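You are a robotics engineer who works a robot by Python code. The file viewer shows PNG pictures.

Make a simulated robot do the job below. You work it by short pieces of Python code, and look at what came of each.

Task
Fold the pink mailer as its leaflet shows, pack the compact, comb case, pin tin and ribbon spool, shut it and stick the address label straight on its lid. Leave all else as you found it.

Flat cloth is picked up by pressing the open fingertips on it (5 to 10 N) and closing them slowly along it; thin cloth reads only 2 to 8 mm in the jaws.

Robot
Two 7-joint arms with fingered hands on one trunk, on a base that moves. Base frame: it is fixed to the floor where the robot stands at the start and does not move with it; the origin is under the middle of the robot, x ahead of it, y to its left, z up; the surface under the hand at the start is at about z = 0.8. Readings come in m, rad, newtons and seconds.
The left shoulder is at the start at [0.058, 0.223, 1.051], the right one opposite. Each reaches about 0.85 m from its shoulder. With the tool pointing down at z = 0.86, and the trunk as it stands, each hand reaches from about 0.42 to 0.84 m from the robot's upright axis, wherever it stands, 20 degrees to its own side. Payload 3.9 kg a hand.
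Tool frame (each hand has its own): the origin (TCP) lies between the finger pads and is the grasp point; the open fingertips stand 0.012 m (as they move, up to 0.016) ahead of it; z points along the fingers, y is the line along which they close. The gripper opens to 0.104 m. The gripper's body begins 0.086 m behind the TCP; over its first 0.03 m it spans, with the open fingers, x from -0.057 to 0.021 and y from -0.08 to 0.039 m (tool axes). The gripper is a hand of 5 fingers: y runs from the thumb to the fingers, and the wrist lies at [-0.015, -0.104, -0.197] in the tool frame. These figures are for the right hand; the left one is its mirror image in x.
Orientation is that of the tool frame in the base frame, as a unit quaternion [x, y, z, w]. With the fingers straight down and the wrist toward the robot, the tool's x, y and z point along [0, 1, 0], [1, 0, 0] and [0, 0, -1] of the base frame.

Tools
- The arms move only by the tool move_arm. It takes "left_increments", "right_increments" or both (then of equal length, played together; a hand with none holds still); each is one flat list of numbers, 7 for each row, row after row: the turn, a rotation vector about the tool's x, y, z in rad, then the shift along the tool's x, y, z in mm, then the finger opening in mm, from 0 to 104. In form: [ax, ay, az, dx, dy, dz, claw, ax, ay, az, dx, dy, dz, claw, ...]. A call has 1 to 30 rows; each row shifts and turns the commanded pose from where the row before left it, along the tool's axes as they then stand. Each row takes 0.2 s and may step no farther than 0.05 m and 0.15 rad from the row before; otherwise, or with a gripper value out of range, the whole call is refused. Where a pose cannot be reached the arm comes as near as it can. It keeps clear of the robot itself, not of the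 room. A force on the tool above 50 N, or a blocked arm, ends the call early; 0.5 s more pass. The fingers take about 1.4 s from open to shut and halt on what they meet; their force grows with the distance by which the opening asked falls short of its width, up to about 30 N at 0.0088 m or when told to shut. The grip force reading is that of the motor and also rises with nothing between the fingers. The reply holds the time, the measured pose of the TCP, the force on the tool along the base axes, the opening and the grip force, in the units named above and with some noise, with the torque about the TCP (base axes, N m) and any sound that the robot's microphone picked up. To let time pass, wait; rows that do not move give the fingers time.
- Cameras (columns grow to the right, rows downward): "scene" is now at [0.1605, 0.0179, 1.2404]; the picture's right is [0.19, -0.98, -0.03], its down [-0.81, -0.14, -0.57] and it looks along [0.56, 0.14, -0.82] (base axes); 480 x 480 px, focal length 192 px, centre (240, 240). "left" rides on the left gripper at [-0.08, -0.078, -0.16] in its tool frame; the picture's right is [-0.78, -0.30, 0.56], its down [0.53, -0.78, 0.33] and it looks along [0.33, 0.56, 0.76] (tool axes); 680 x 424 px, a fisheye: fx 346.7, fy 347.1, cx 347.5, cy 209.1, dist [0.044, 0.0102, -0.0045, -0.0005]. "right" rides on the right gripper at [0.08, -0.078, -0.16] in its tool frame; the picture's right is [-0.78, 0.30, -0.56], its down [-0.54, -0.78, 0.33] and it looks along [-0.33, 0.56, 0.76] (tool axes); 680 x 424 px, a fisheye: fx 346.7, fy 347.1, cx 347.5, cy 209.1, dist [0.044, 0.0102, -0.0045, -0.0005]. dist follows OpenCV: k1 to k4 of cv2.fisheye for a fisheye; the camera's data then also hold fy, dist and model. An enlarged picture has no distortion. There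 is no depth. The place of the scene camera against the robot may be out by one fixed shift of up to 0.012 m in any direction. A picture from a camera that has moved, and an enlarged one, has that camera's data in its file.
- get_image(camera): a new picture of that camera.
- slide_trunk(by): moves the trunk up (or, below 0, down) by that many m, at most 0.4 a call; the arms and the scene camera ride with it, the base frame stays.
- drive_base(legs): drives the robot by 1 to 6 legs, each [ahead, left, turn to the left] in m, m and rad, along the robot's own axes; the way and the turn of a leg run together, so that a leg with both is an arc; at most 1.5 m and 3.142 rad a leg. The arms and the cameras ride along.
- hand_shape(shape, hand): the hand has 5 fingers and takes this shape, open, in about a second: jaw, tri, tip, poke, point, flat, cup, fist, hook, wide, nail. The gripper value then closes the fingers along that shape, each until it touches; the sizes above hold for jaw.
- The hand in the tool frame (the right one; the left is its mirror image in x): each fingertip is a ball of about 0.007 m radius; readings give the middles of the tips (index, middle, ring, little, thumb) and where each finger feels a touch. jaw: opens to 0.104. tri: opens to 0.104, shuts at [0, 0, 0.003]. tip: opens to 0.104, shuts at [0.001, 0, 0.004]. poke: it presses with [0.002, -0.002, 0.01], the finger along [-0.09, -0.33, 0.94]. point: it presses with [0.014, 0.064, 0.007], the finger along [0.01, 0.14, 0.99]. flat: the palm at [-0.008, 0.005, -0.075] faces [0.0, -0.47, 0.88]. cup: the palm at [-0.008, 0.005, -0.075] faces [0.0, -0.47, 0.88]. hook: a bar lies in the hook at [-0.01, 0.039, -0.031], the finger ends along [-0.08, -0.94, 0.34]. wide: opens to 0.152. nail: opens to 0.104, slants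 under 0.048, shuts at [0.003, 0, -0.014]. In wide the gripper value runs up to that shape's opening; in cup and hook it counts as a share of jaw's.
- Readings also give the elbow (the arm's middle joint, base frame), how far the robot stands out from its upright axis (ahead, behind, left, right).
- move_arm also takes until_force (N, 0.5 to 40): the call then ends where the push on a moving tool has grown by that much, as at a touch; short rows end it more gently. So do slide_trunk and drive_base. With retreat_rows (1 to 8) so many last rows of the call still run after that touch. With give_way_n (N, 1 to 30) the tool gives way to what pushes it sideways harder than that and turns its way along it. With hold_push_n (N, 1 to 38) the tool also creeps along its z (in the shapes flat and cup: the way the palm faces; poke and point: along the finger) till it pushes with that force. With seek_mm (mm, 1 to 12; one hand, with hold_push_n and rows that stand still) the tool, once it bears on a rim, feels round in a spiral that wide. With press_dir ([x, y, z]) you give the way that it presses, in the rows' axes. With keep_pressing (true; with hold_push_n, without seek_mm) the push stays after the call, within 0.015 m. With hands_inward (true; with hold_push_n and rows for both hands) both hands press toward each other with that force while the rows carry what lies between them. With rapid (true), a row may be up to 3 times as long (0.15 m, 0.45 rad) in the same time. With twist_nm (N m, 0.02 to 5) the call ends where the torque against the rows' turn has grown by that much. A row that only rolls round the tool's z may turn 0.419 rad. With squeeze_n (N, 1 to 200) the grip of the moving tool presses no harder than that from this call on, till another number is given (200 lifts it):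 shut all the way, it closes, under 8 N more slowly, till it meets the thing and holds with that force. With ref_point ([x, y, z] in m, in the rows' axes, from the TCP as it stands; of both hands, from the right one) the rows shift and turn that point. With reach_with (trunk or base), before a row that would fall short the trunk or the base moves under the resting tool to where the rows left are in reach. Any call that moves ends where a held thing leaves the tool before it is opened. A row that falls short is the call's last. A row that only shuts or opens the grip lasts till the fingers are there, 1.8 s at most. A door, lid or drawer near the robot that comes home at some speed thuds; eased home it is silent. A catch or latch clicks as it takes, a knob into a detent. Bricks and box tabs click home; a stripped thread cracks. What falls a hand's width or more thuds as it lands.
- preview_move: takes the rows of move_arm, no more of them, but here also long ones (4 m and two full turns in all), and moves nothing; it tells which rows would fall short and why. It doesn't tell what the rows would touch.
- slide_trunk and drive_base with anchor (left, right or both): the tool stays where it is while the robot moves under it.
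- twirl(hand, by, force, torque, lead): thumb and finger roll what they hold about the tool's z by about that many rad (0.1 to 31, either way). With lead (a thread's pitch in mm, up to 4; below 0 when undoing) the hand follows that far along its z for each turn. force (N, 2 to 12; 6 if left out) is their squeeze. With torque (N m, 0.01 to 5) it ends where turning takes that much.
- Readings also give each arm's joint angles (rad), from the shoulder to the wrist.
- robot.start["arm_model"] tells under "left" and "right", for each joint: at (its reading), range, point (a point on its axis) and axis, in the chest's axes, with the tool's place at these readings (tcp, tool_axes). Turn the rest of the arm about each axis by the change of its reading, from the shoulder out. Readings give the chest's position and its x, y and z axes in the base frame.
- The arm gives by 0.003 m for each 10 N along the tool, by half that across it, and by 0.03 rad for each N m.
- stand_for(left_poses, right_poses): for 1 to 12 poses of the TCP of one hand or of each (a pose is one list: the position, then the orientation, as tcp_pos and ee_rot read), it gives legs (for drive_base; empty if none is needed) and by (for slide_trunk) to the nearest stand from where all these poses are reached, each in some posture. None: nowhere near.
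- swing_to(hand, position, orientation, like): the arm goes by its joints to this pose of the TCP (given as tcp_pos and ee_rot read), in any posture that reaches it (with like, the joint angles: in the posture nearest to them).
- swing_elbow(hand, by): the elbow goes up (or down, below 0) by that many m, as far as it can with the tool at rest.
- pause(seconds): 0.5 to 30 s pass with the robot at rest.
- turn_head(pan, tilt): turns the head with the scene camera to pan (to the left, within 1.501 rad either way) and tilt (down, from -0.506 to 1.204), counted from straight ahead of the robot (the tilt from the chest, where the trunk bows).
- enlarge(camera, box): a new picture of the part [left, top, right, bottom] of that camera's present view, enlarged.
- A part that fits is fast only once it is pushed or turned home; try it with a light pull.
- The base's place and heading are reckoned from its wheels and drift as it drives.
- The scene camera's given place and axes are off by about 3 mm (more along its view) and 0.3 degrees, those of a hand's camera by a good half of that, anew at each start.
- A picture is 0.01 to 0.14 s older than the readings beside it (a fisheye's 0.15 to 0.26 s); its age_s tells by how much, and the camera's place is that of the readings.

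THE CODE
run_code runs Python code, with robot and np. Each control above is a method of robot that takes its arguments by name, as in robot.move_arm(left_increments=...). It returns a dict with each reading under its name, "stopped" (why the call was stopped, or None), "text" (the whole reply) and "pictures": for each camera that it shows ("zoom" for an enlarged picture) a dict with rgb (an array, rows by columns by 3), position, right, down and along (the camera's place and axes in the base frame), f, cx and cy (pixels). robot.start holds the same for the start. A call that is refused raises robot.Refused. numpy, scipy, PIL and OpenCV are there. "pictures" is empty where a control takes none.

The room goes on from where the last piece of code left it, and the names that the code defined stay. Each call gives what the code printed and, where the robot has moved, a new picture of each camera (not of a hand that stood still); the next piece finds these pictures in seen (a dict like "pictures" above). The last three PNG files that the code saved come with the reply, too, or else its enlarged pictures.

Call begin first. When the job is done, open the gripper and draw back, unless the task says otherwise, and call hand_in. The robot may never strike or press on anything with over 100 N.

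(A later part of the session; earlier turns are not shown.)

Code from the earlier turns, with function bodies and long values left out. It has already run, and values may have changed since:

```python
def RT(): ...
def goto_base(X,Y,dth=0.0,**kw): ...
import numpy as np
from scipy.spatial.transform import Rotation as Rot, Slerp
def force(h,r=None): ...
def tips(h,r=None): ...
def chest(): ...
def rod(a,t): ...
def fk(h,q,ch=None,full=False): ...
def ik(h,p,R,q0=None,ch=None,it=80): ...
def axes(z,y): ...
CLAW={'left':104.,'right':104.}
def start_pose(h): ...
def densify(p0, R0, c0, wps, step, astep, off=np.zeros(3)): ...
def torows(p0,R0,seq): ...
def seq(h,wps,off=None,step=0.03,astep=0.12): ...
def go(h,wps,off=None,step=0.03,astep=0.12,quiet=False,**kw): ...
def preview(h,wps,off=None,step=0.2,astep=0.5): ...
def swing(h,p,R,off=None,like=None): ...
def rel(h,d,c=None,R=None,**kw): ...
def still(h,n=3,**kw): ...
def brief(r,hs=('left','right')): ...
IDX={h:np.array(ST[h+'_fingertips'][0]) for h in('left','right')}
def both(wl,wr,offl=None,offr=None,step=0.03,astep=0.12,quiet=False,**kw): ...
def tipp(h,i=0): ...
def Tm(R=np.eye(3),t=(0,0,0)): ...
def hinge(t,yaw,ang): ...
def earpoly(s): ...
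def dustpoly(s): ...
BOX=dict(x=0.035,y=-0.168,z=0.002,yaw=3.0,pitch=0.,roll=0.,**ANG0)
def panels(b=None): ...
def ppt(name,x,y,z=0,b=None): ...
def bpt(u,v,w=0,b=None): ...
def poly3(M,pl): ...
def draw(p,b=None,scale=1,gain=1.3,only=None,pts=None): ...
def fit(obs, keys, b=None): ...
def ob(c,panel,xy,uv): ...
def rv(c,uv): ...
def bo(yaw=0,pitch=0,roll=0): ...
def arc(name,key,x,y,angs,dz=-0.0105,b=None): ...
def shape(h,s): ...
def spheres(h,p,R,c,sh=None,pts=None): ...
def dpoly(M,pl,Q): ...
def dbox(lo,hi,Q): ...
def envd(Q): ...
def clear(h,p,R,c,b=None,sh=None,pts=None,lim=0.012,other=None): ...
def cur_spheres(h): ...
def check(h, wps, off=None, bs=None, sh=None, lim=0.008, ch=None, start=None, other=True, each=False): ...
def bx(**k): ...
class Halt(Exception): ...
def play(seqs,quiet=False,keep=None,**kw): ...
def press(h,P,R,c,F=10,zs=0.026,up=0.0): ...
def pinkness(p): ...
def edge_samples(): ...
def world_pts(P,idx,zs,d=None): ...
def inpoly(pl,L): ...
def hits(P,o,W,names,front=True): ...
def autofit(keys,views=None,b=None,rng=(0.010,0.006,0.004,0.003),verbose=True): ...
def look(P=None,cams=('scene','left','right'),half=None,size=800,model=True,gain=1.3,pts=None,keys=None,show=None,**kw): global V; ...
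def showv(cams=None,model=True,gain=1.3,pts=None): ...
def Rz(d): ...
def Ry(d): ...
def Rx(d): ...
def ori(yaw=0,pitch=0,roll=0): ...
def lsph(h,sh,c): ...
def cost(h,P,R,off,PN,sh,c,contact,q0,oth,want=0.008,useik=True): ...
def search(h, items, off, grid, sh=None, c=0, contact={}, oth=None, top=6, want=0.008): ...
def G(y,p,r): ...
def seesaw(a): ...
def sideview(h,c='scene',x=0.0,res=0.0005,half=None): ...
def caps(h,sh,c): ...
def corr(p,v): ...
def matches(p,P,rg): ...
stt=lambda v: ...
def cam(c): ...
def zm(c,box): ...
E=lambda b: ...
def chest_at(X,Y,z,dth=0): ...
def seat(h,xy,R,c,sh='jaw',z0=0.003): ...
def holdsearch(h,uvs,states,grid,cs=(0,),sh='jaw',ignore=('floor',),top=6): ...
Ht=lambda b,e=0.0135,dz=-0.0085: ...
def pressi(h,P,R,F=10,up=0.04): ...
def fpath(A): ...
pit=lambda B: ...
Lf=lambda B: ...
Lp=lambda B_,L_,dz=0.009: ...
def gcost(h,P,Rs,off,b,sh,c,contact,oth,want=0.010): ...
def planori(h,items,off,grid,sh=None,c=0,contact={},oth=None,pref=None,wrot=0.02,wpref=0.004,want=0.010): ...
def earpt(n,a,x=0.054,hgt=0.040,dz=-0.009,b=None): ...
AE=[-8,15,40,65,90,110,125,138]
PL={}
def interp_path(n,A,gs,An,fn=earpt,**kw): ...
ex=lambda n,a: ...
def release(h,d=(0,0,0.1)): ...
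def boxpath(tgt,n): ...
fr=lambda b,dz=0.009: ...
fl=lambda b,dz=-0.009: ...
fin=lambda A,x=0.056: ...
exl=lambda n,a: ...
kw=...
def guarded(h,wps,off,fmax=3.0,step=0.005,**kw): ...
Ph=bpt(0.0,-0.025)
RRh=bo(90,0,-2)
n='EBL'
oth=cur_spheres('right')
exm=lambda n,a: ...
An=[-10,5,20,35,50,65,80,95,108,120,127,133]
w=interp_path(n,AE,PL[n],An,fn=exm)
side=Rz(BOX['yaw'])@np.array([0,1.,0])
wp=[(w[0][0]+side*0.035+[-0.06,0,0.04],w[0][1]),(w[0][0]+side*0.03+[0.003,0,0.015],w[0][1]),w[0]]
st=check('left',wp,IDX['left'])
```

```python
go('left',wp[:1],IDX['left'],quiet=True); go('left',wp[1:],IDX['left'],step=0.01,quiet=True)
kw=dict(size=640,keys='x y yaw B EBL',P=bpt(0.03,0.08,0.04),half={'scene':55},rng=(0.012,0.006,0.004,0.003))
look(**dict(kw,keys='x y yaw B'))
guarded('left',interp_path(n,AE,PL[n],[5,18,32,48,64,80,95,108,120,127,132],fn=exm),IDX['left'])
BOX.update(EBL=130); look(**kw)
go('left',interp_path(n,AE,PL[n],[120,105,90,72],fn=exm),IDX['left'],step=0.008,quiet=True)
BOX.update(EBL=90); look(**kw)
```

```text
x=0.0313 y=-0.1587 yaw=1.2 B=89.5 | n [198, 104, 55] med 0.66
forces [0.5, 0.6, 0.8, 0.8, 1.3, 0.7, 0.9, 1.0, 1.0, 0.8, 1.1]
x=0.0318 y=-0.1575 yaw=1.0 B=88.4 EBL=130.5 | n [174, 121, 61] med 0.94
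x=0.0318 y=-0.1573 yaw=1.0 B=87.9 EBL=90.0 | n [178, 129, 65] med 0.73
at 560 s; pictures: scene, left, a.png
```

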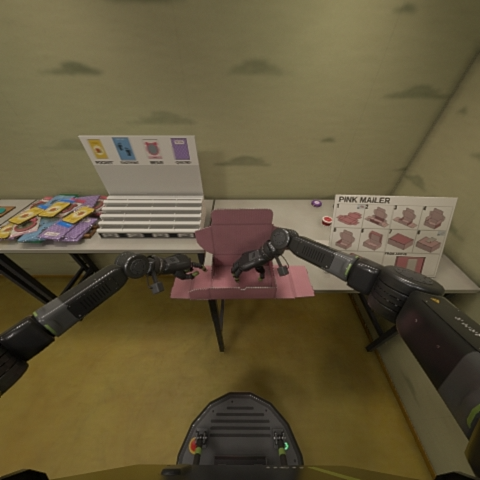

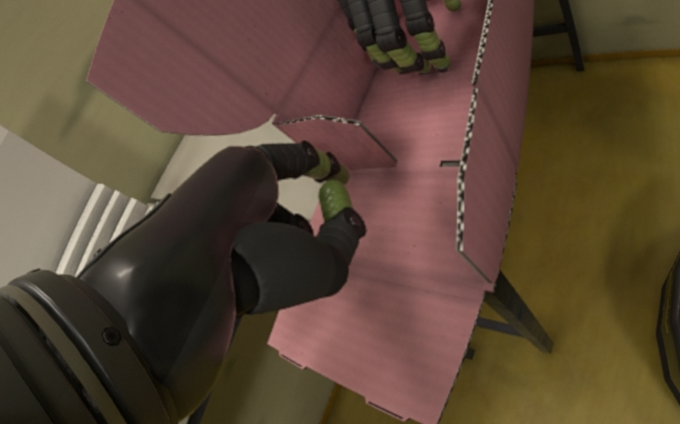

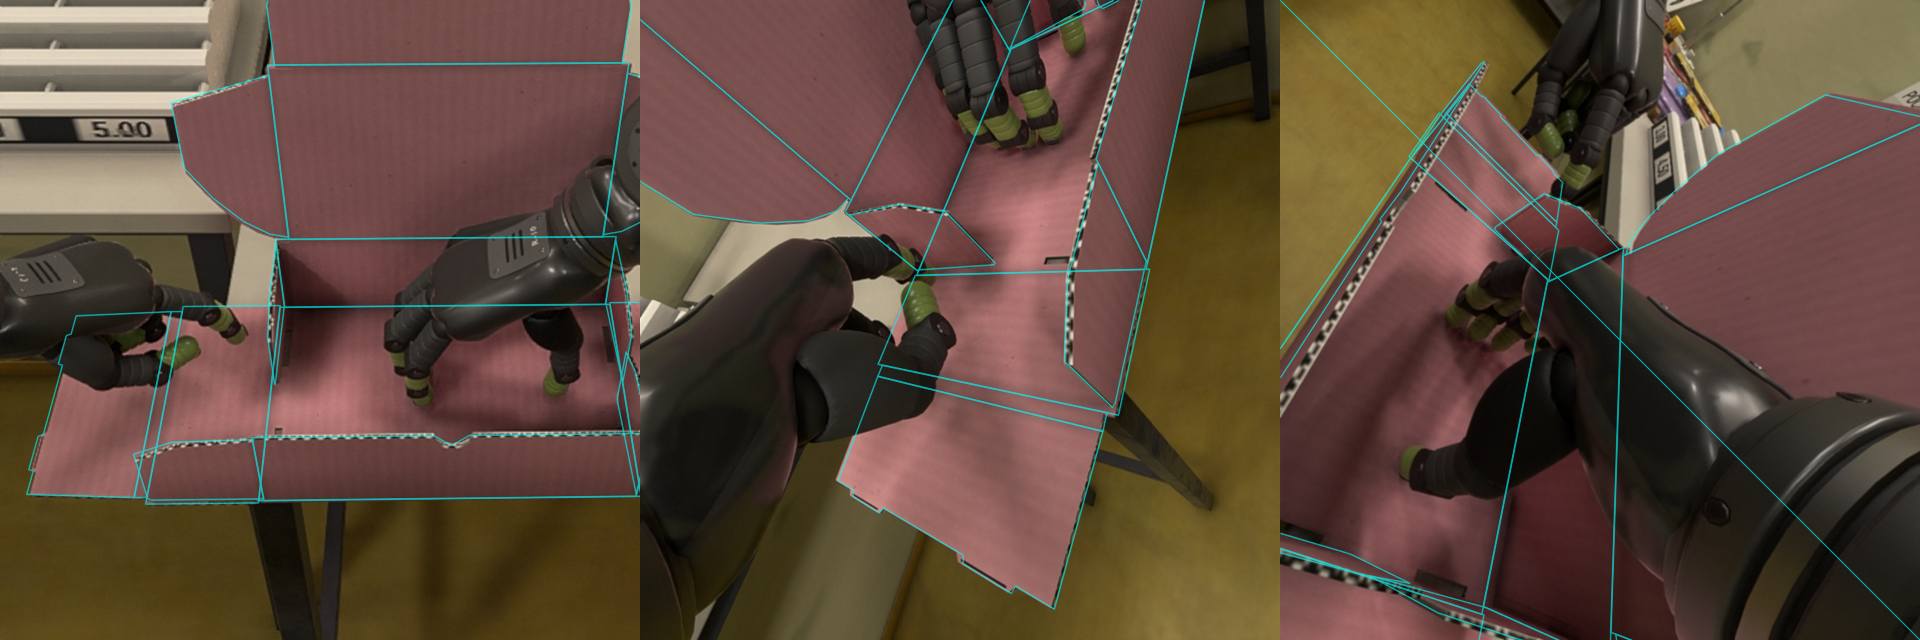

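```python
n='EFL'
PL[n]=planori('left',[(exl(n,a),bx(**{n:max(a,0)})) for a in AE],IDX['left'],G(range(-90,-14,15),range(-10,21,10),range(-20,21,10)),contact={n:'I','SL':'I','table':'I','floor':'I'},oth=oth,pref=(-45,5,0),want=0.007)
An=[0,10,22,36,50,65,80,95,108,120,126,130.5]
w=interp_path(n,AE,PL[n],[-10]+An,fn=exl)
wp=[(tipp('left')+[-0.01,0.02,0.06],None),(w[0][0]+[-0.005,0,0.085],w[0][1]),w[0]]
st=check('left',wp,IDX['left']); check('left',w[1:],IDX['left'],[bx(**{n:a}) for a in An],start=st,lim=0.005)
t=preview('left',wp+w,IDX['left']); assert 'every row' in t,t
go('left',wp,IDX['left'],step=0.015,quiet=True)
guarded('left',w[1:],IDX['left'],fmax=2.5)
kw=dict(size=640,keys='x y yaw F EFL',P=bpt(-0.02,0.08,0.04),half={'scene':55},rng=(0.012,0.006,0.004,0.003))
BOX.update(EFL=129); look(**kw)
go('left',interp_path(n,AE,PL[n],[120,105,90,72],fn=exl),IDX['left'],step=0.008,quiet=True)
BOX.update(EFL=90); look(**kw)
```

```text
[((-45, 10, 0), 0), ((-45, 10, 0), 0), ((-45, 10, 0), 0), ((-45, 10, 0), 0), ((-45, 10, 0), 0), ((-45, 10, 0), 0), ((-60, 10, 0), 0), ((-60, 10, -10), 2)]
0 ok m0.83 
1 ok m0.35 
2 ok m0.39 
0 ok m0.59 EFL:I=0
1 ok m0.62 EFL:I=0 SL:I=5
2 ok m0.66 EFL:I=0 SL:I=4
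3 ok m0.69 EFL:I=0
4 ok m0.71 EFL:I=0
5 ok m0.72 EFL:I=0
6 ok m0.73 EFL:I=0
7 ok m0.73 EFL:I=0
8 ok m0.72 EFL:I=0
9 ok m0.83 EFL:I=0
10 ok m0.89 EFL:I=0
11 ok m0.92 EFL:I=0
forces [0.3, 0.4, 0.7, 1.0, 0.9, 0.9, 1.2, 1.2, 0.5, 0.7, 1.0, 0.9]
x=0.0318 y=-0.1577 yaw=0.9 F=92.3 EFL=132.3(+-2) | n [144, 118, 67] med 0.85
x=0.0314 y=-0.1571 yaw=1.0 F=92.2 EFL=81.3(+-3) | n [147, 114, 99] med 0.75
at 581 s; pictures: scene, left, a.png
```

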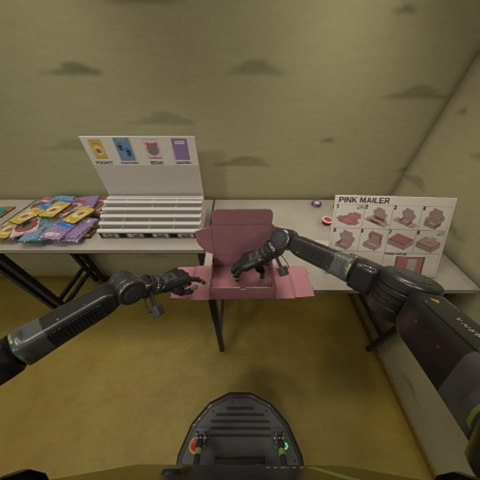

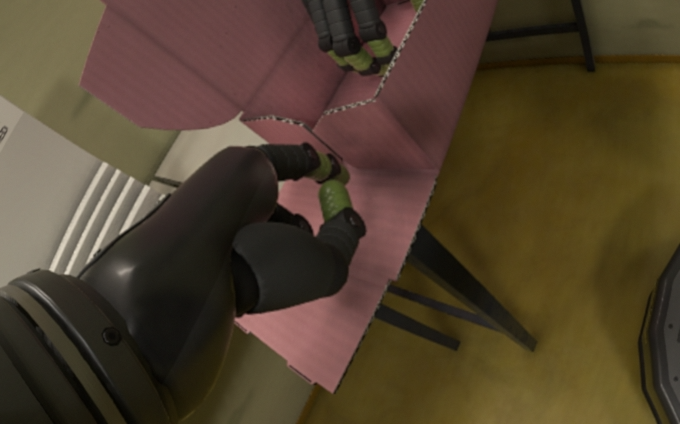

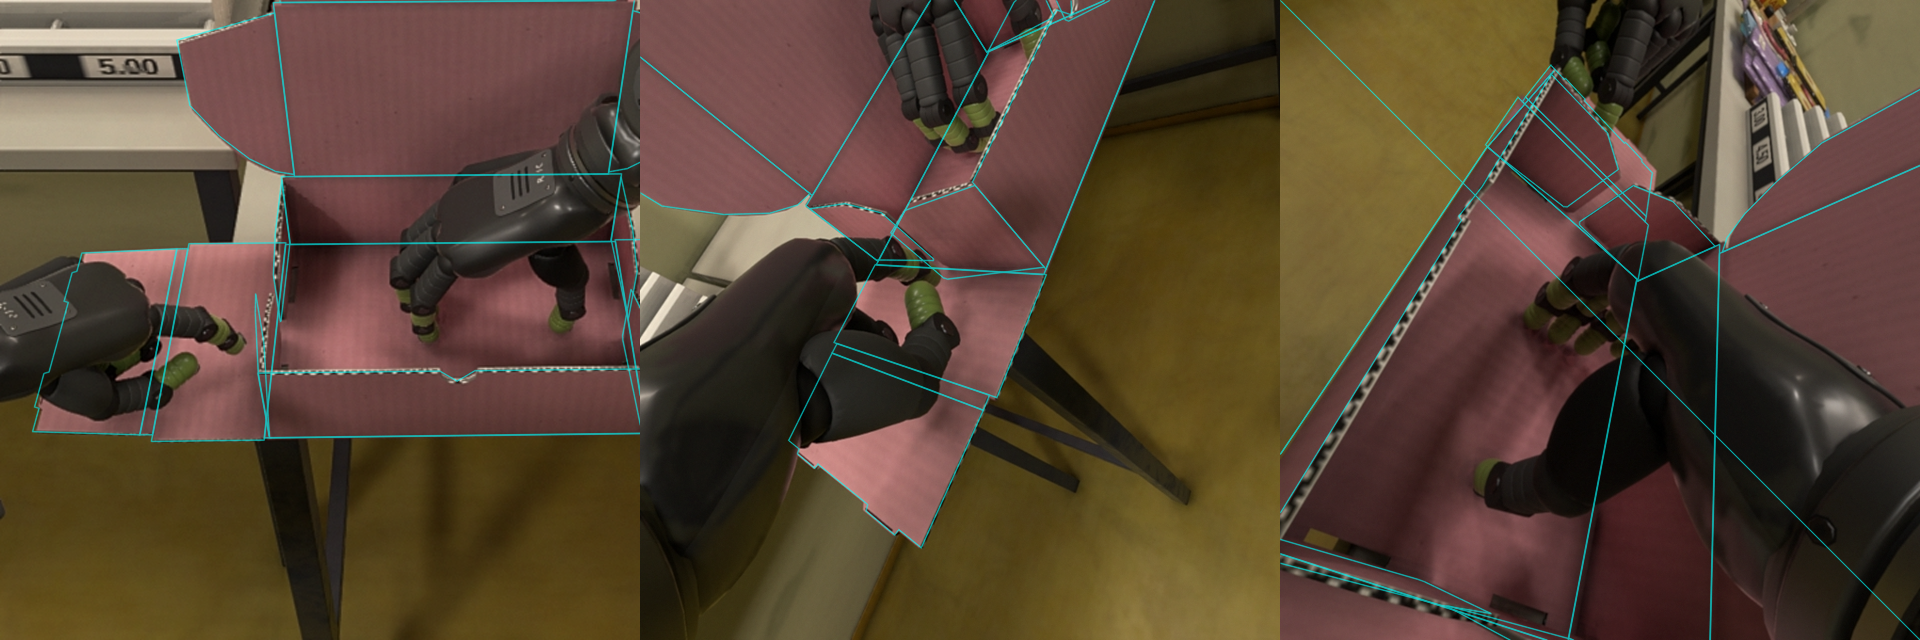

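```python
BOX.update(EFL=90,F=91)
release('right',(0,0,0.02))
Ph=bpt(0.0,-0.052); RRh=bo(90,0,-2)
print(clear('right',np.r_[Ph[:2],0.015],RRh,10,lim=0.012))
press('right',Ph,RRh,10,F=18,zs=0.028)
oth=cur_spheres('right')
def sb(side,S,phi,b=None): return dict(b or BOX,**{'S'+side:S,'T'+side:phi/2,'I'+side:phi/2})
def ipt(side,S,phi,x=0.05,u=-0.015,dz=-0.009,b=None): return ppt('I'+side,x,(-u if side=='L' else u),dz,sb(side,S,phi,b))
STG=[(-12,0),(5,4),(20,12),(40,16),(65,18),(90,20),(90,50),(90,80),(90,105)]
g1=planori('left',[(ipt('L',*s),sb('L',max(s[0],0),s[1])) for s in STG],IDX['left'],G(range(-90,-49,10),range(-10,71,10),range(-20,21,10)),contact={'IL':'I'},oth=oth,pref=(-75,20,0),want=0.008,wrot=0.01)
w=[(ipt('L',*s),bo(*g)) for s,g in zip(STG,g1)]
wp=[(tipp('left')+[-0.01,0.04,0.04],None),(w[0][0]+[0,0.06,0.09],bo(-75,35,0)),(w[0][0]+[0,0.05,0.0],w[0][1]),w[0]]
st=check('left',wp,IDX['left']); check('left',w[1:],IDX['left'],[sb('L',*s) for s in STG[1:]],start=st)
print(preview('left',wp+w,IDX['left']))
```

```text
{'floor:I': 0.0002930397117086106, 'floor:T': 0.0011264467858296476, 'floor:M': 0.000886331155651128, 'floor:R': 0.005477185907670028, 'table:I': 0.00329303971170861, 'table:T': 0.004126446785829647, 'table:M': 0.0038863311556511272, 'table:R': 0.008477185907670028}
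  off target right [ 0.0008 -0.0001  0.008 ] 0.007
t=587.5 | R p=[ 0.0323 -0.2081  0.0125] F=[-0.6 -3.1 18.8] gap=12.6 gf=10.0 touch:I[ 0.025 -0.204  0.007],M[ 0.04  -0.202  0.003],T[ 0.029 -0.211  0.006]
[((-70, 60, 0), 0), ((-70, 70, 0), 12), ((-70, 60, 0), 1), ((-70, 40, 0), 0), ((-70, 30, 0), 0), ((-70, 20, 0), 0), ((-70, 20, 0), 0), ((-70, 10, 0), 0), ((-60, 0, 0), 2)]
0 ok m0.64 
1 ok m0.40 
2 REACH 0.104 m0.00 
3 REACH 0.102 m0.00 
0 REACH 0.100 m0.00 IL:I=-3
1 REACH 0.016 m0.09 IL:I=-1
2 ok m0.63 IL:I=0
3 ok m0.77 IL:I=0
4 ok m0.84 IL:I=0
5 ok m0.89 IL:I=1
6 ok m0.86 IL:I=1
7 ok m0.83 IL:I=1 IL:T=7 TL:T=7
left hand would fall short: row 7, 8, 9, 10, 11, 12, 13, 14, 15, 16 (row 7: the arm is stretched; short by 0.02 m and 0.07 rad; another posture of the arm reaches the last pose; with reach_with the robot looks for a place from which the rows are in reach)
left fingertips at the last pose, as now bent (base frame): [[0.182, 0.392, 0.871], [0.148, 0.458, 0.929], [0.157, 0.47, 0.934], [0.165, 0.48, 0.939], [0.156, 0.412, 0.898]]
at 587 s; pictures: scene, right
```

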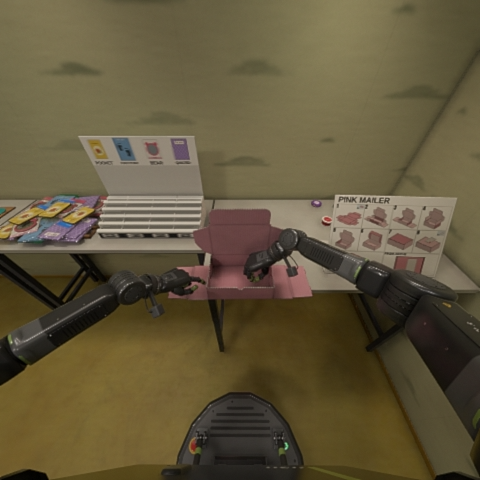

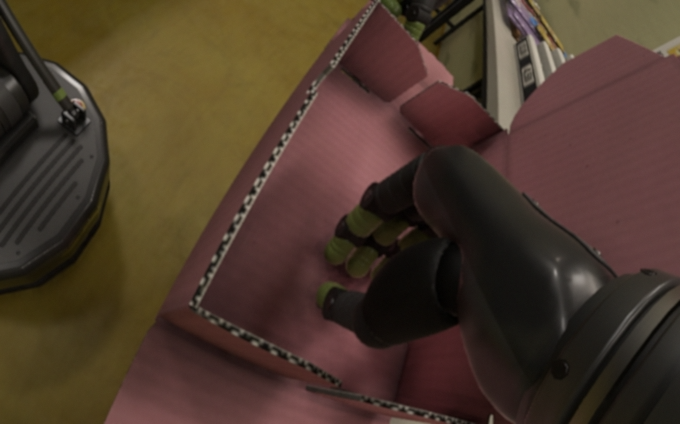

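```python
UU=[-0.052,-0.052,-0.05,-0.045,-0.035,-0.025,-0.02,-0.015,-0.015]
g1=planori('left',[(ipt('L',*s,x=0.048,u=u),sb('L',max(s[0],0),s[1])) for s,u in zip(STG,UU)],IDX['left'],G(range(-60,-19,10),range(-10,61,10),range(-30,21,10)),contact={'IL':'I'},oth=oth,pref=(-45,20,0),want=0.008,wrot=0.01)
w=[(ipt('L',*s,x=0.048,u=u),bo(*g)) for s,g,u in zip(STG,g1,UU)]
wp=[(tipp('left')+[-0.02,0.04,0.04],None),(w[0][0]+[-0.045,0.02,0.08],bo(-40,35,0)),(w[0][0]+[-0.045,0.02,0.0],w[0][1]),w[0]]
st=check('left',wp,IDX['left']); check('left',w[1:],IDX['left'],[sb('L',*s) for s in STG[1:]],start=st)
print(preview('left',wp+w,IDX['left']))
```

```text
[((-50, 50, -20), 0), ((-60, 60, -30), 19), ((-60, 50, -30), 1), ((-50, 30, -20), 0), ((-50, 20, -10), 0), ((-50, 20, 0), 0), ((-50, 20, 0), 0), ((-50, 10, 0), 0), ((-50, 0, 0), 0)]
0 ok m0.61 
1 ok m0.60 
2 ok m0.60 
3 ok m0.60 
0 ok m0.46 IL:I=-4
1 ok m0.57 IL:I=-1
2 ok m0.83 IL:I=-0
3 ok m0.70 IL:I=0
4 ok m0.58 IL:I=0
5 ok m0.61 IL:I=0
6 ok m0.66 IL:I=1
7 ok m0.72 IL:I=1
every row is in reach
left fingertips at the last pose, as now bent (base frame): [[0.181, 0.394, 0.872], [0.137, 0.453, 0.929], [0.144, 0.467, 0.934], [0.15, 0.477, 0.939], [0.153, 0.409, 0.899]]
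at 587 s; pictures: scene
```

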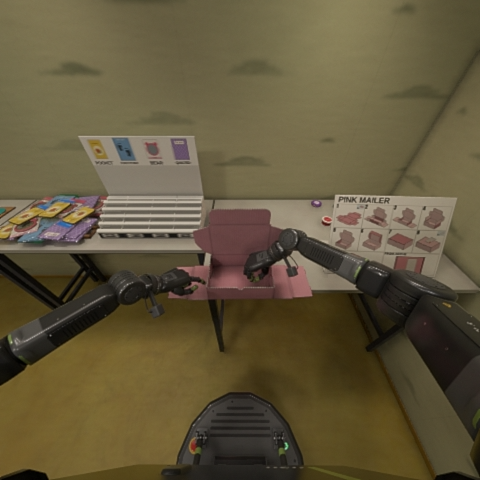

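```python
def sidepath(side,STG,UU,gs,ts,x=0.048):
    S=np.array(STG,float); k=np.arange(len(STG)); sl=Slerp(k,Rot.from_matrix([bo(*g) for g in gs]))
    return [(ipt(side,np.interp(t,k,S[:,0]),np.interp(t,k,S[:,1]),x=x,u=np.interp(t,k,UU)),sl(t).as_matrix()) for t in ts]
go('left',wp,IDX['left'],step=0.02,quiet=True)
guarded('left',sidepath('L',STG,UU,g1,[0.5,1,1.5,2,2.5,3,3.33,3.66,4]),IDX['left'],fmax=3.5,step=0.008)
BOX.update(sb('L',65,18))
kw=dict(size=640,keys='x y yaw SL TL IL',P=bpt(0,0.12,0.06),half={'scene':60},rng=(0.015,0.008,0.004,0.003))
look(**kw)
```

```text
forces [0.5, 0.6, 1.0, 1.1, 1.2, 0.8, 0.9, 1.2, 0.8]
x=0.0311 y=-0.1511 yaw=0.7 SL=70.7 TL=2.3(+-9) IL=10.6(+-9) | n [151, 191, 120] med 0.73
at 603 s; pictures: scene, right, left, a.png
```

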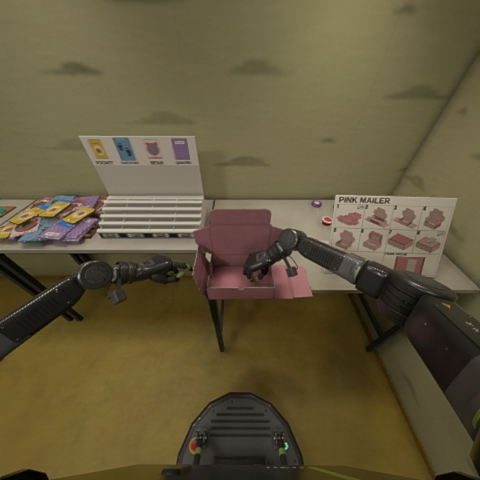

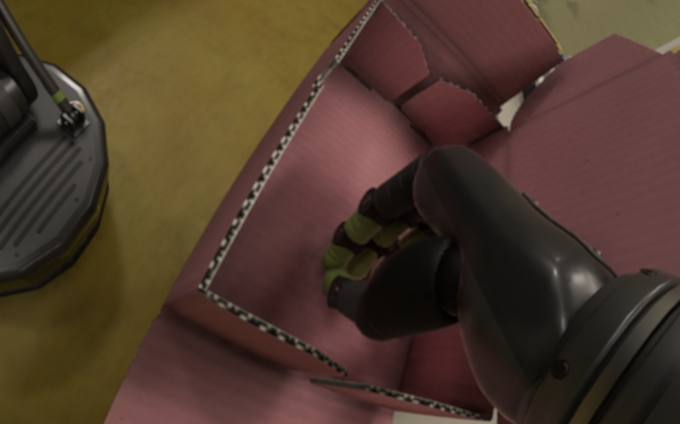

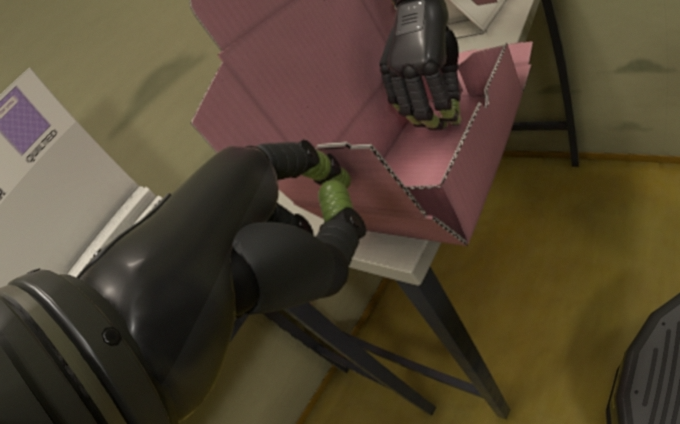

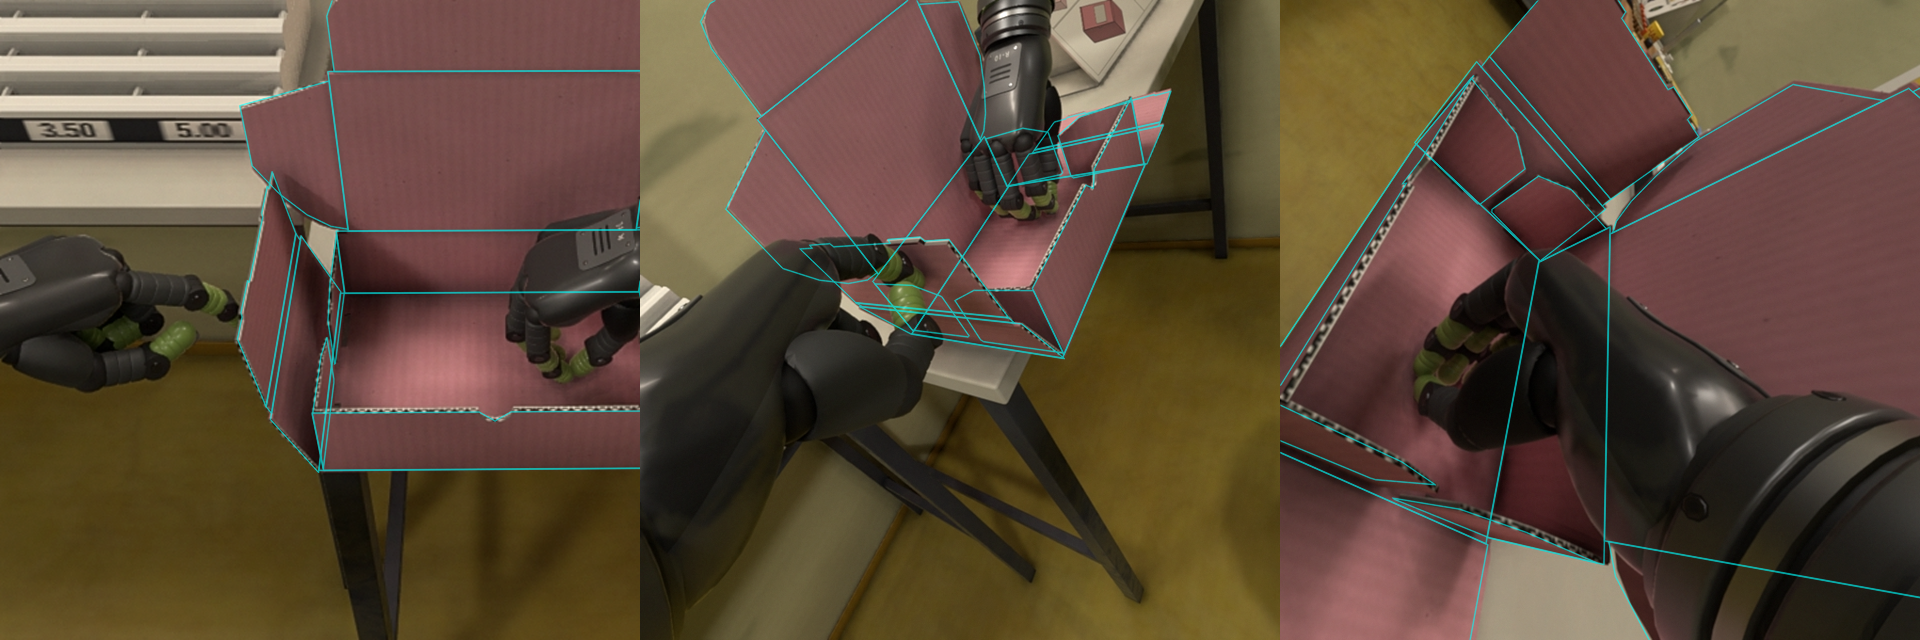

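```python
guarded('left',sidepath('L',STG,UU,g1,[4.3,4.6,4.8,5,5.33,5.66,6]),IDX['left'],fmax=5,step=0.006)
BOX.update(sb('L',90,50))
kw['keys']='x y yaw SL TL IL F B'; look(**kw)
```

```text
forces [0.9, 0.9, 0.7, 1.6, 2.0, 2.2, 2.0]
x=0.0311 y=-0.1504 yaw=0.6 SL=91.8(+-2) TL=19.0(+-18) IL=26.8(+-18) F=92.3 B=88.1 | n [138, 196, 114] med 0.49
at 612 s; pictures: scene, left, a.png
```

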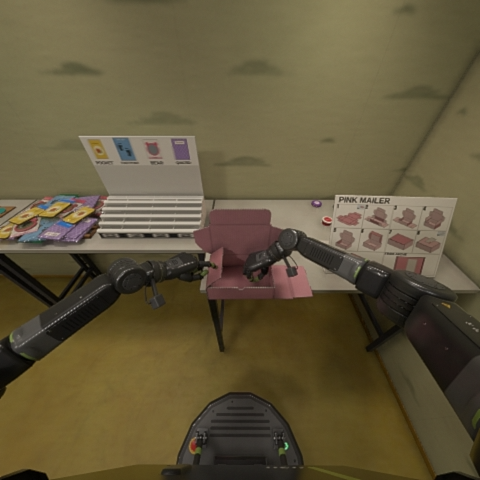

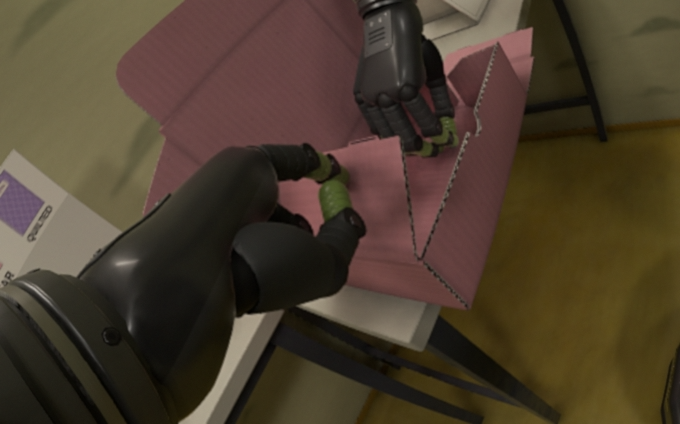

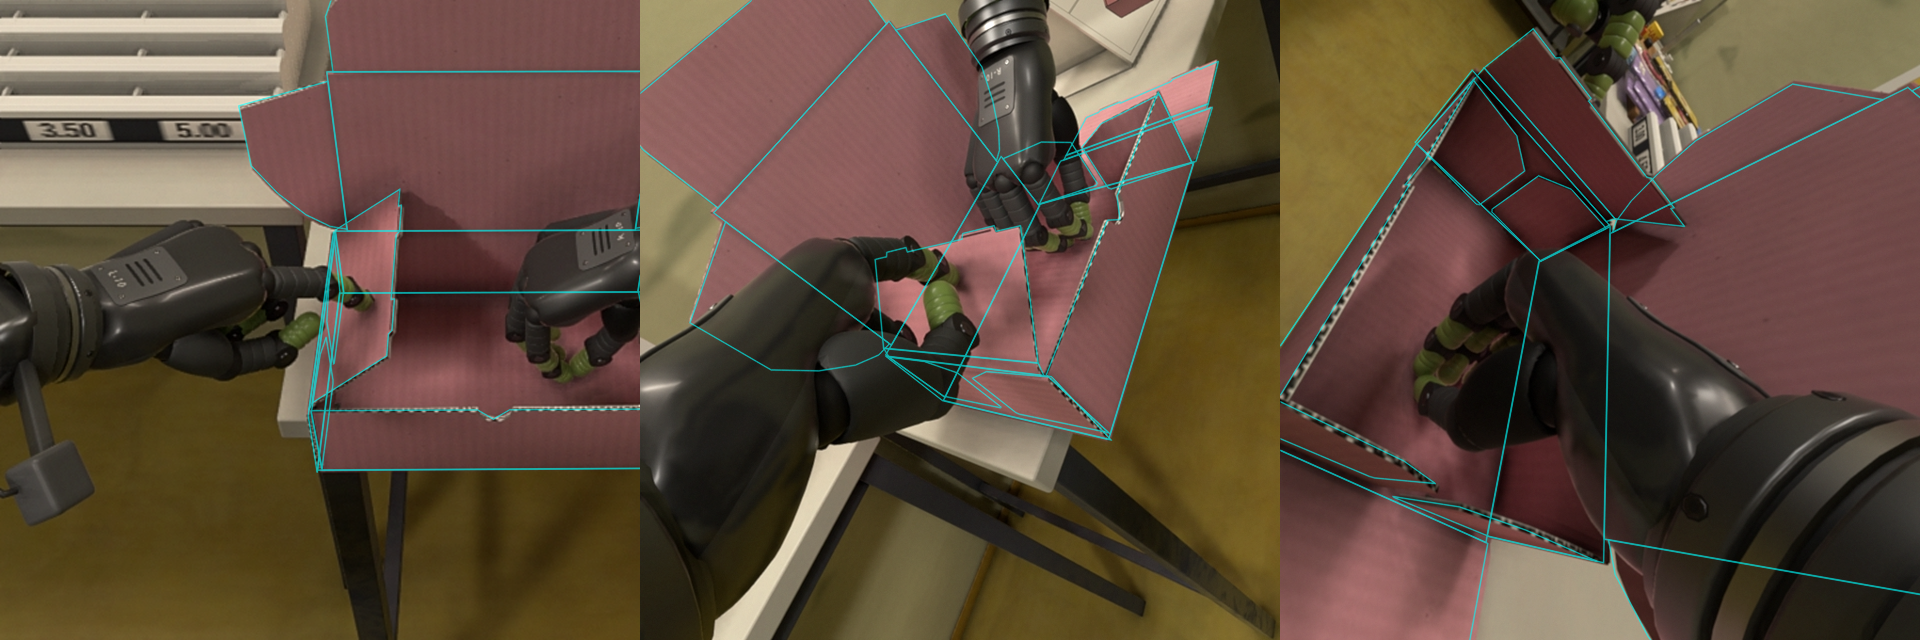

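```python
guarded('left',sidepath('L',STG,UU,g1,[6.33,6.66,7,7.25,7.5,7.75,8]),IDX['left'],fmax=5,step=0.005)
BOX.update(sb('L',90,104))
kw['keys']='x y yaw SL IL F B'; kw['half']={'scene':45,'left':170,'right':170}; look(**kw)
```

```text
forces [2.4, 2.3, 1.9, 1.9, 2.0, 2.6, 2.2]
x=0.0319 y=-0.1504 yaw=0.7 SL=89.7 IL=50.2(+-2) F=92.0 B=88.4 | n [101, 81, 97] med 0.81
at 619 s; pictures: scene, left, a.png
```

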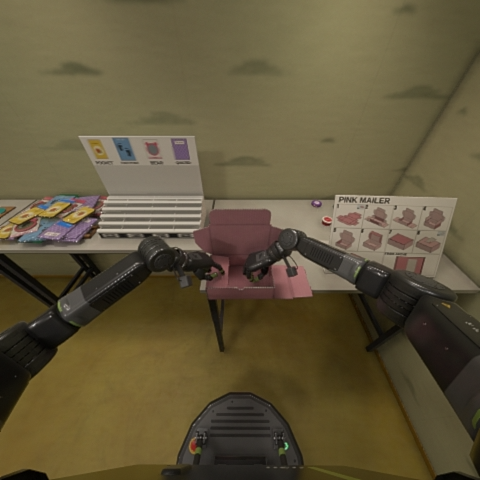

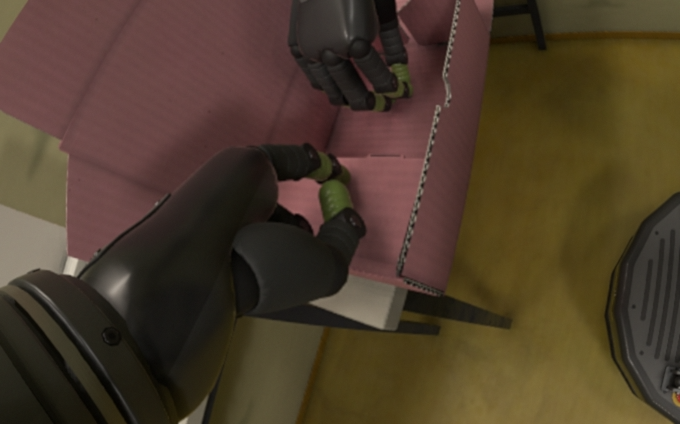

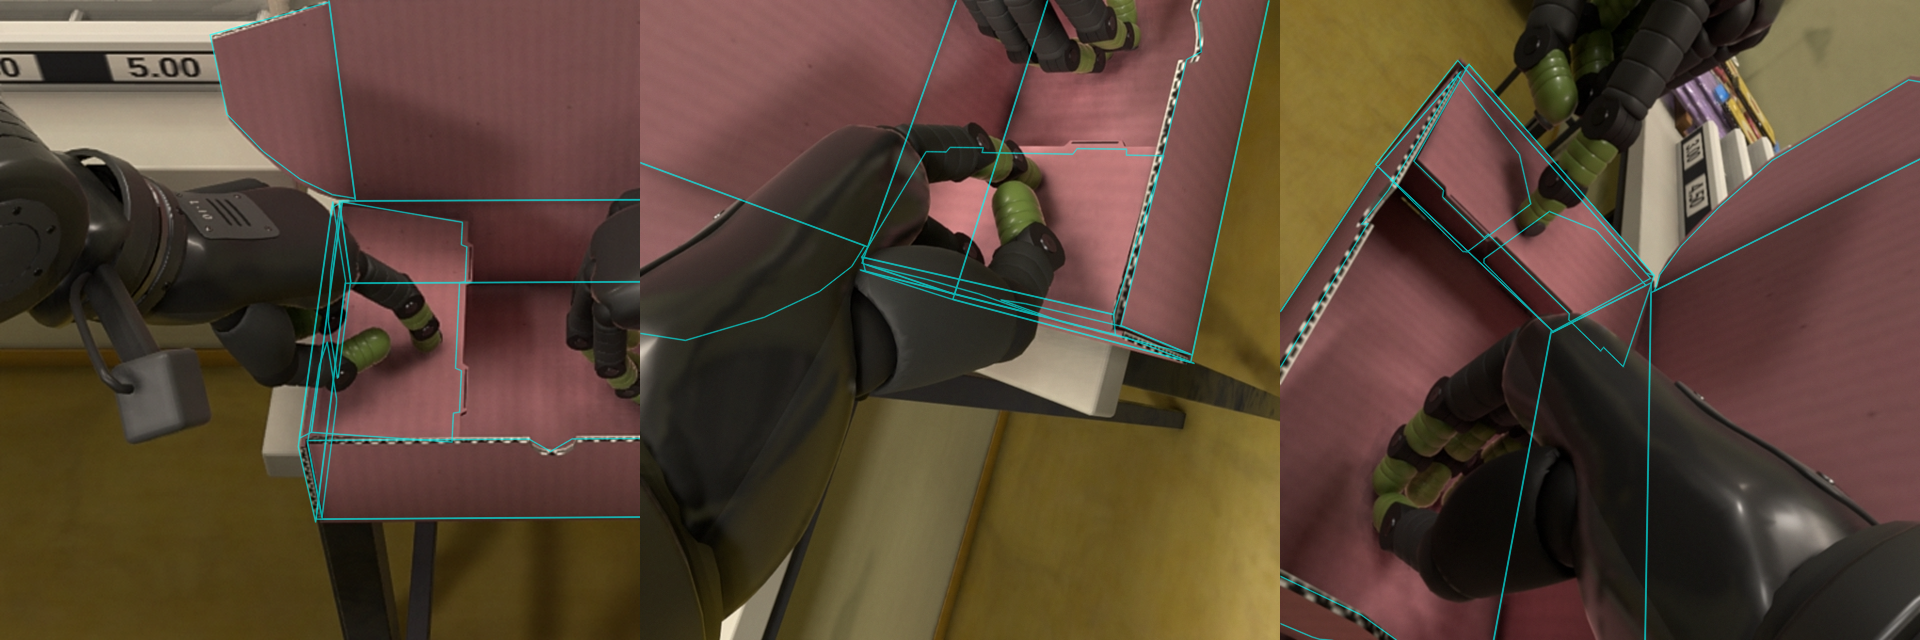

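```python
Rq=bo(-55,-8,0)
guarded('left',[(ipt('L',90,ph,x=0.05),Rq) for ph in(112,120)],IDX['left'],fmax=5,step=0.005)
BOX.update(sb('L',88,118)); kw['keys']='x y yaw SL IL'; look(**kw)
go('left',[(ipt('L',S,ph,x=0.05,dz=-0.011),Rq) for S,ph in((90,105),(88,90),(80,78),(70,68),(58,60))]+[(ipt('L',58,60,x=0.05,dz=-0.05),Rq)],IDX['left'],step=0.008,quiet=True)
go('left',[(bpt(-0.03,0.17,0.19),bo(-80,5))],quiet=True)
shape('left','jaw')
BOX.update(sb('L',62,75)); kw['half']={'scene':55}; look(**kw)
```

```text
forces [2.3, 2.4]
x=0.0316 y=-0.1509 yaw=0.6 SL=88.4 IL=48.9(+-5) | n [95, 67, 78] med 0.67
x=0.0317 y=-0.1507 yaw=0.7 SL=68.6 IL=34.3 | n [128, 147, 117] med 0.70
at 629 s; pictures: scene, left, a.png
```

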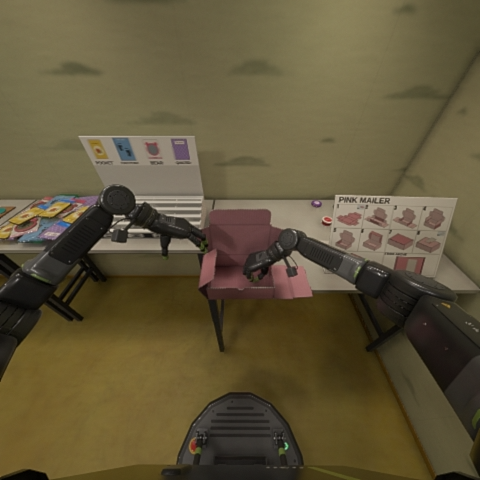

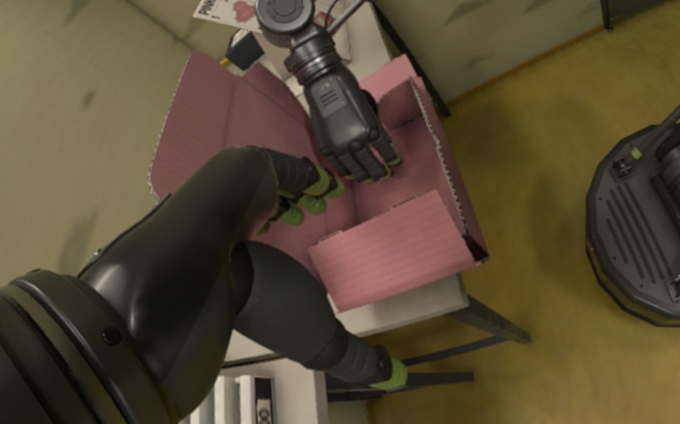

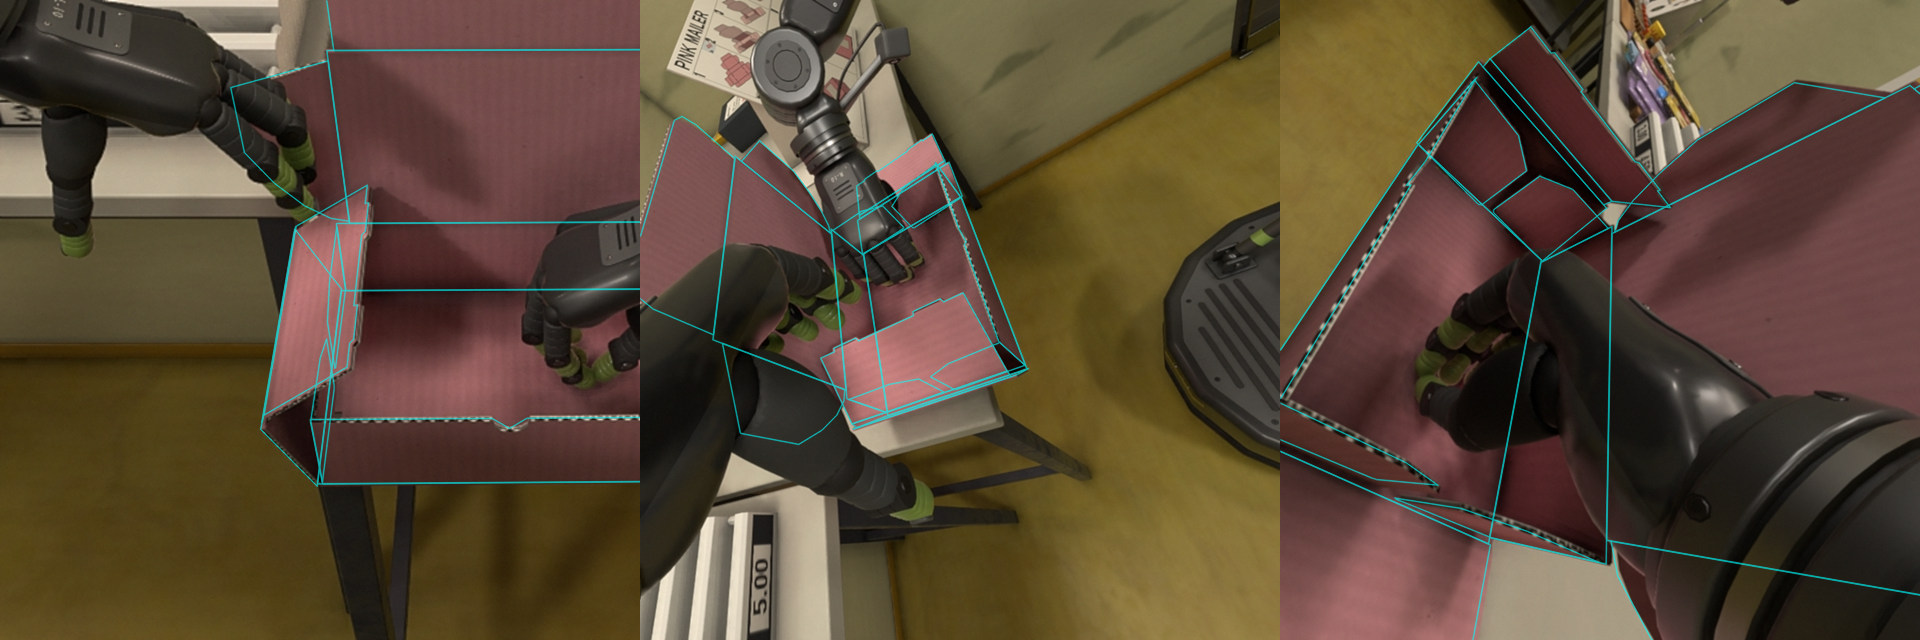

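```python
def jawpose(side,S,phi,pitch,extra=0.0,x=0.048,u=-0.012,lift=0.0):
    s=1 if side=='L' else -1; R=bo(-90*s,pitch); Pf=ipt(side,S,phi,x=x,u=u,dz=-0.009-lift)
    M=panels(sb(side,S,phi))['S'+side][0]; nrm_=M[:3,2]; d=((Pf-M[:3,3])@nrm_+0.0100+extra)/(R[:,1]@nrm_)
    c=float(np.clip(1000*(d-0.0145),0,104)); d=c/1000+0.0145
    return (Pf-R[:,1]*d/2-R[:,2]*0.004,R,c)
JS=[(69,72,20,0.035),(80,76,20,0.022),(90,82,20,0.010),(90,95,20,0.004),(90,110,15,0),(90,125,10,0),(90,140,5,0),(90,155,0,0),(90,168,0,0),(90,180,0,0)]
wj=[jawpose('L',*j) for j in JS]; a0=jawpose('L',69,72,20,0.035,lift=0.02)
wp=[(a0[0]+[0,0,0.03],a0[1],a0[2]),a0]
oth=cur_spheres('right'); st=check('left',wp)
print([round(x[2]) for x in wj])
for x,j in zip(wj,JS): print(j[:2],{k:round(1000*v) for k,v in clear('left',*x,sb('L',*j[:2]),lim=0.007,other=oth).items()})
print(preview('left',wp+wj))
```

```text
0 ok m0.64 
1 ok m0.65 
[78, 68, 61, 58, 52, 48, 41, 32, 22, 12]
(69, 72) {'IL:I': 1, 'IL:M': 1, 'IL:R': 4}
(80, 76) {'IL:I': 0, 'IL:M': 0, 'IL:R': 4}
(90, 82) {'IL:I': 0, 'IL:M': 0, 'IL:R': 4}
(90, 95) {'SL:T': 4, 'IL:I': 0, 'IL:M': 0, 'IL:R': 4}
(90, 110) {'EFL:T': 3, 'SL:T': 0, 'IL:I': 0, 'IL:M': 0, 'IL:R': 3}
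(90, 125) {'EFL:T': 3, 'SL:T': 0, 'IL:I': 0, 'IL:M': 0, 'IL:R': 3}
(90, 140) {'EFL:T': 3, 'SL:T': 0, 'IL:I': 0, 'IL:M': 0, 'IL:R': 2}
(90, 155) {'EFL:T': 3, 'SL:T': 0, 'IL:I': 0, 'IL:M': 0, 'IL:R': 1, 'IL:L': 7}
(90, 168) {'EFL:T': 3, 'SL:T': 0, 'IL:I': -1, 'IL:M': -1, 'IL:R': 0, 'IL:L': 3}
(90, 180) {'EFL:I': 4, 'EFL:T': 3, 'EFL:M': 4, 'EBL:L': 4, 'EBL:M': 5, 'EBL:R': 4, 'SL:M': 7, 'SL:I': 7, 'SL:R': 7, 'SL:L': 7, 'SL:T': 0, 'IL:I': -1, 'IL:M': -1, 'IL:R': -1, 'IL:L': -1}
every row is in reach
left fingertips at the last pose, as now bent (base frame): [[0.179, 0.392, 0.822], [0.195, 0.397, 0.821], [0.211, 0.401, 0.824], [0.225, 0.407, 0.844], [0.153, 0.507, 0.823]]
at 631 s; pictures: scene
```

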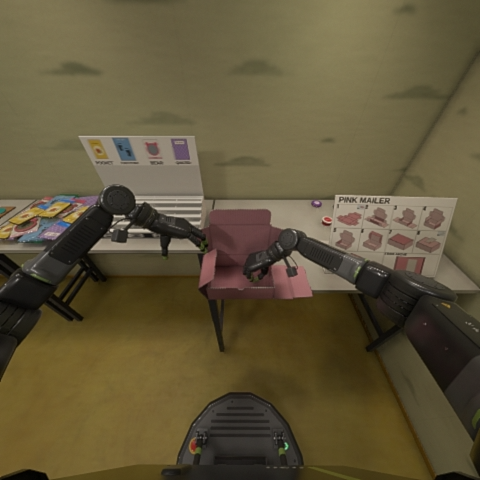

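```python
def jawstep(h,x,nr=4,**kw):
    p0,R0=start_pose(h); s=densify(p0,R0,CLAW[h],[(x[0],x[1],CLAW[h],nr)],0.005,0.06); c0=CLAW[h]; c1=x[2] if abs(x[2]-c0)>=3 else c0
    s=[(p,R,c1 if i>=len(s)//2-1 else c0) for i,(p,R,_) in enumerate(s)]; s+=[s[-1]]*2
    return play({h:s},**kw)
go('left',wp,step=0.02,quiet=True)
for x in wj[:7]:
    r=jawstep('left',x)
    if np.linalg.norm(force('left'))>7: raise Halt('force')
BOX.update(sb('L',90,140)); kw['half']={'scene':45,'left':170,'right':170}; look(**dict(kw,keys='x y yaw F B'))
```

```text
t=636.4 | L p=[0.017  0.0024 0.0979] F=[ 0.4 -0.2  0. ] gap=76.3 gf=0.0
t=638.4 | L p=[ 0.0183 -0.0265  0.0935] F=[0.3 0.2 0.3] gap=65.8 gf=0.0
t=640.6 | L p=[ 0.0186 -0.0484  0.0813] F=[-0.  -0.   0.6] gap=60.5 gf=0.0 touch:M[ 0.026 -0.087  0.084]
t=641.8 | L p=[ 0.018  -0.0515  0.0699] F=[ 0.  -0.2  0.8] gap=57.8 gf=0.1 touch:M[ 0.03 -0.09  0.07]
t=643.1 | L p=[ 0.0173 -0.0547  0.0639] F=[-0.5 -0.1  1.4] gap=53.2 gf=0.0 touch:M[ 0.03  -0.091  0.061]
t=644.8 | L p=[ 0.0195 -0.0554  0.0505] F=[ 0.  -0.7  1.5] gap=48.1 gf=0.1 touch:M[ 0.033 -0.085  0.043]
t=646.5 | L p=[ 0.0205 -0.0504  0.0433] F=[-0.   1.2  2.5] gap=34.3 gf=1.1 touch:I[ 0.016 -0.07   0.038],M[ 0.032 -0.07   0.037],R[ 0.048 -0.067  0.04 ],T[ 0.02  -0.033  0.039]
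x=0.0317 y=-0.1510 yaw=0.7 F=90.9 B=88.2 | n [101, 63, 50] med 0.61
at 646 s; pictures: scene, left, a.png
```

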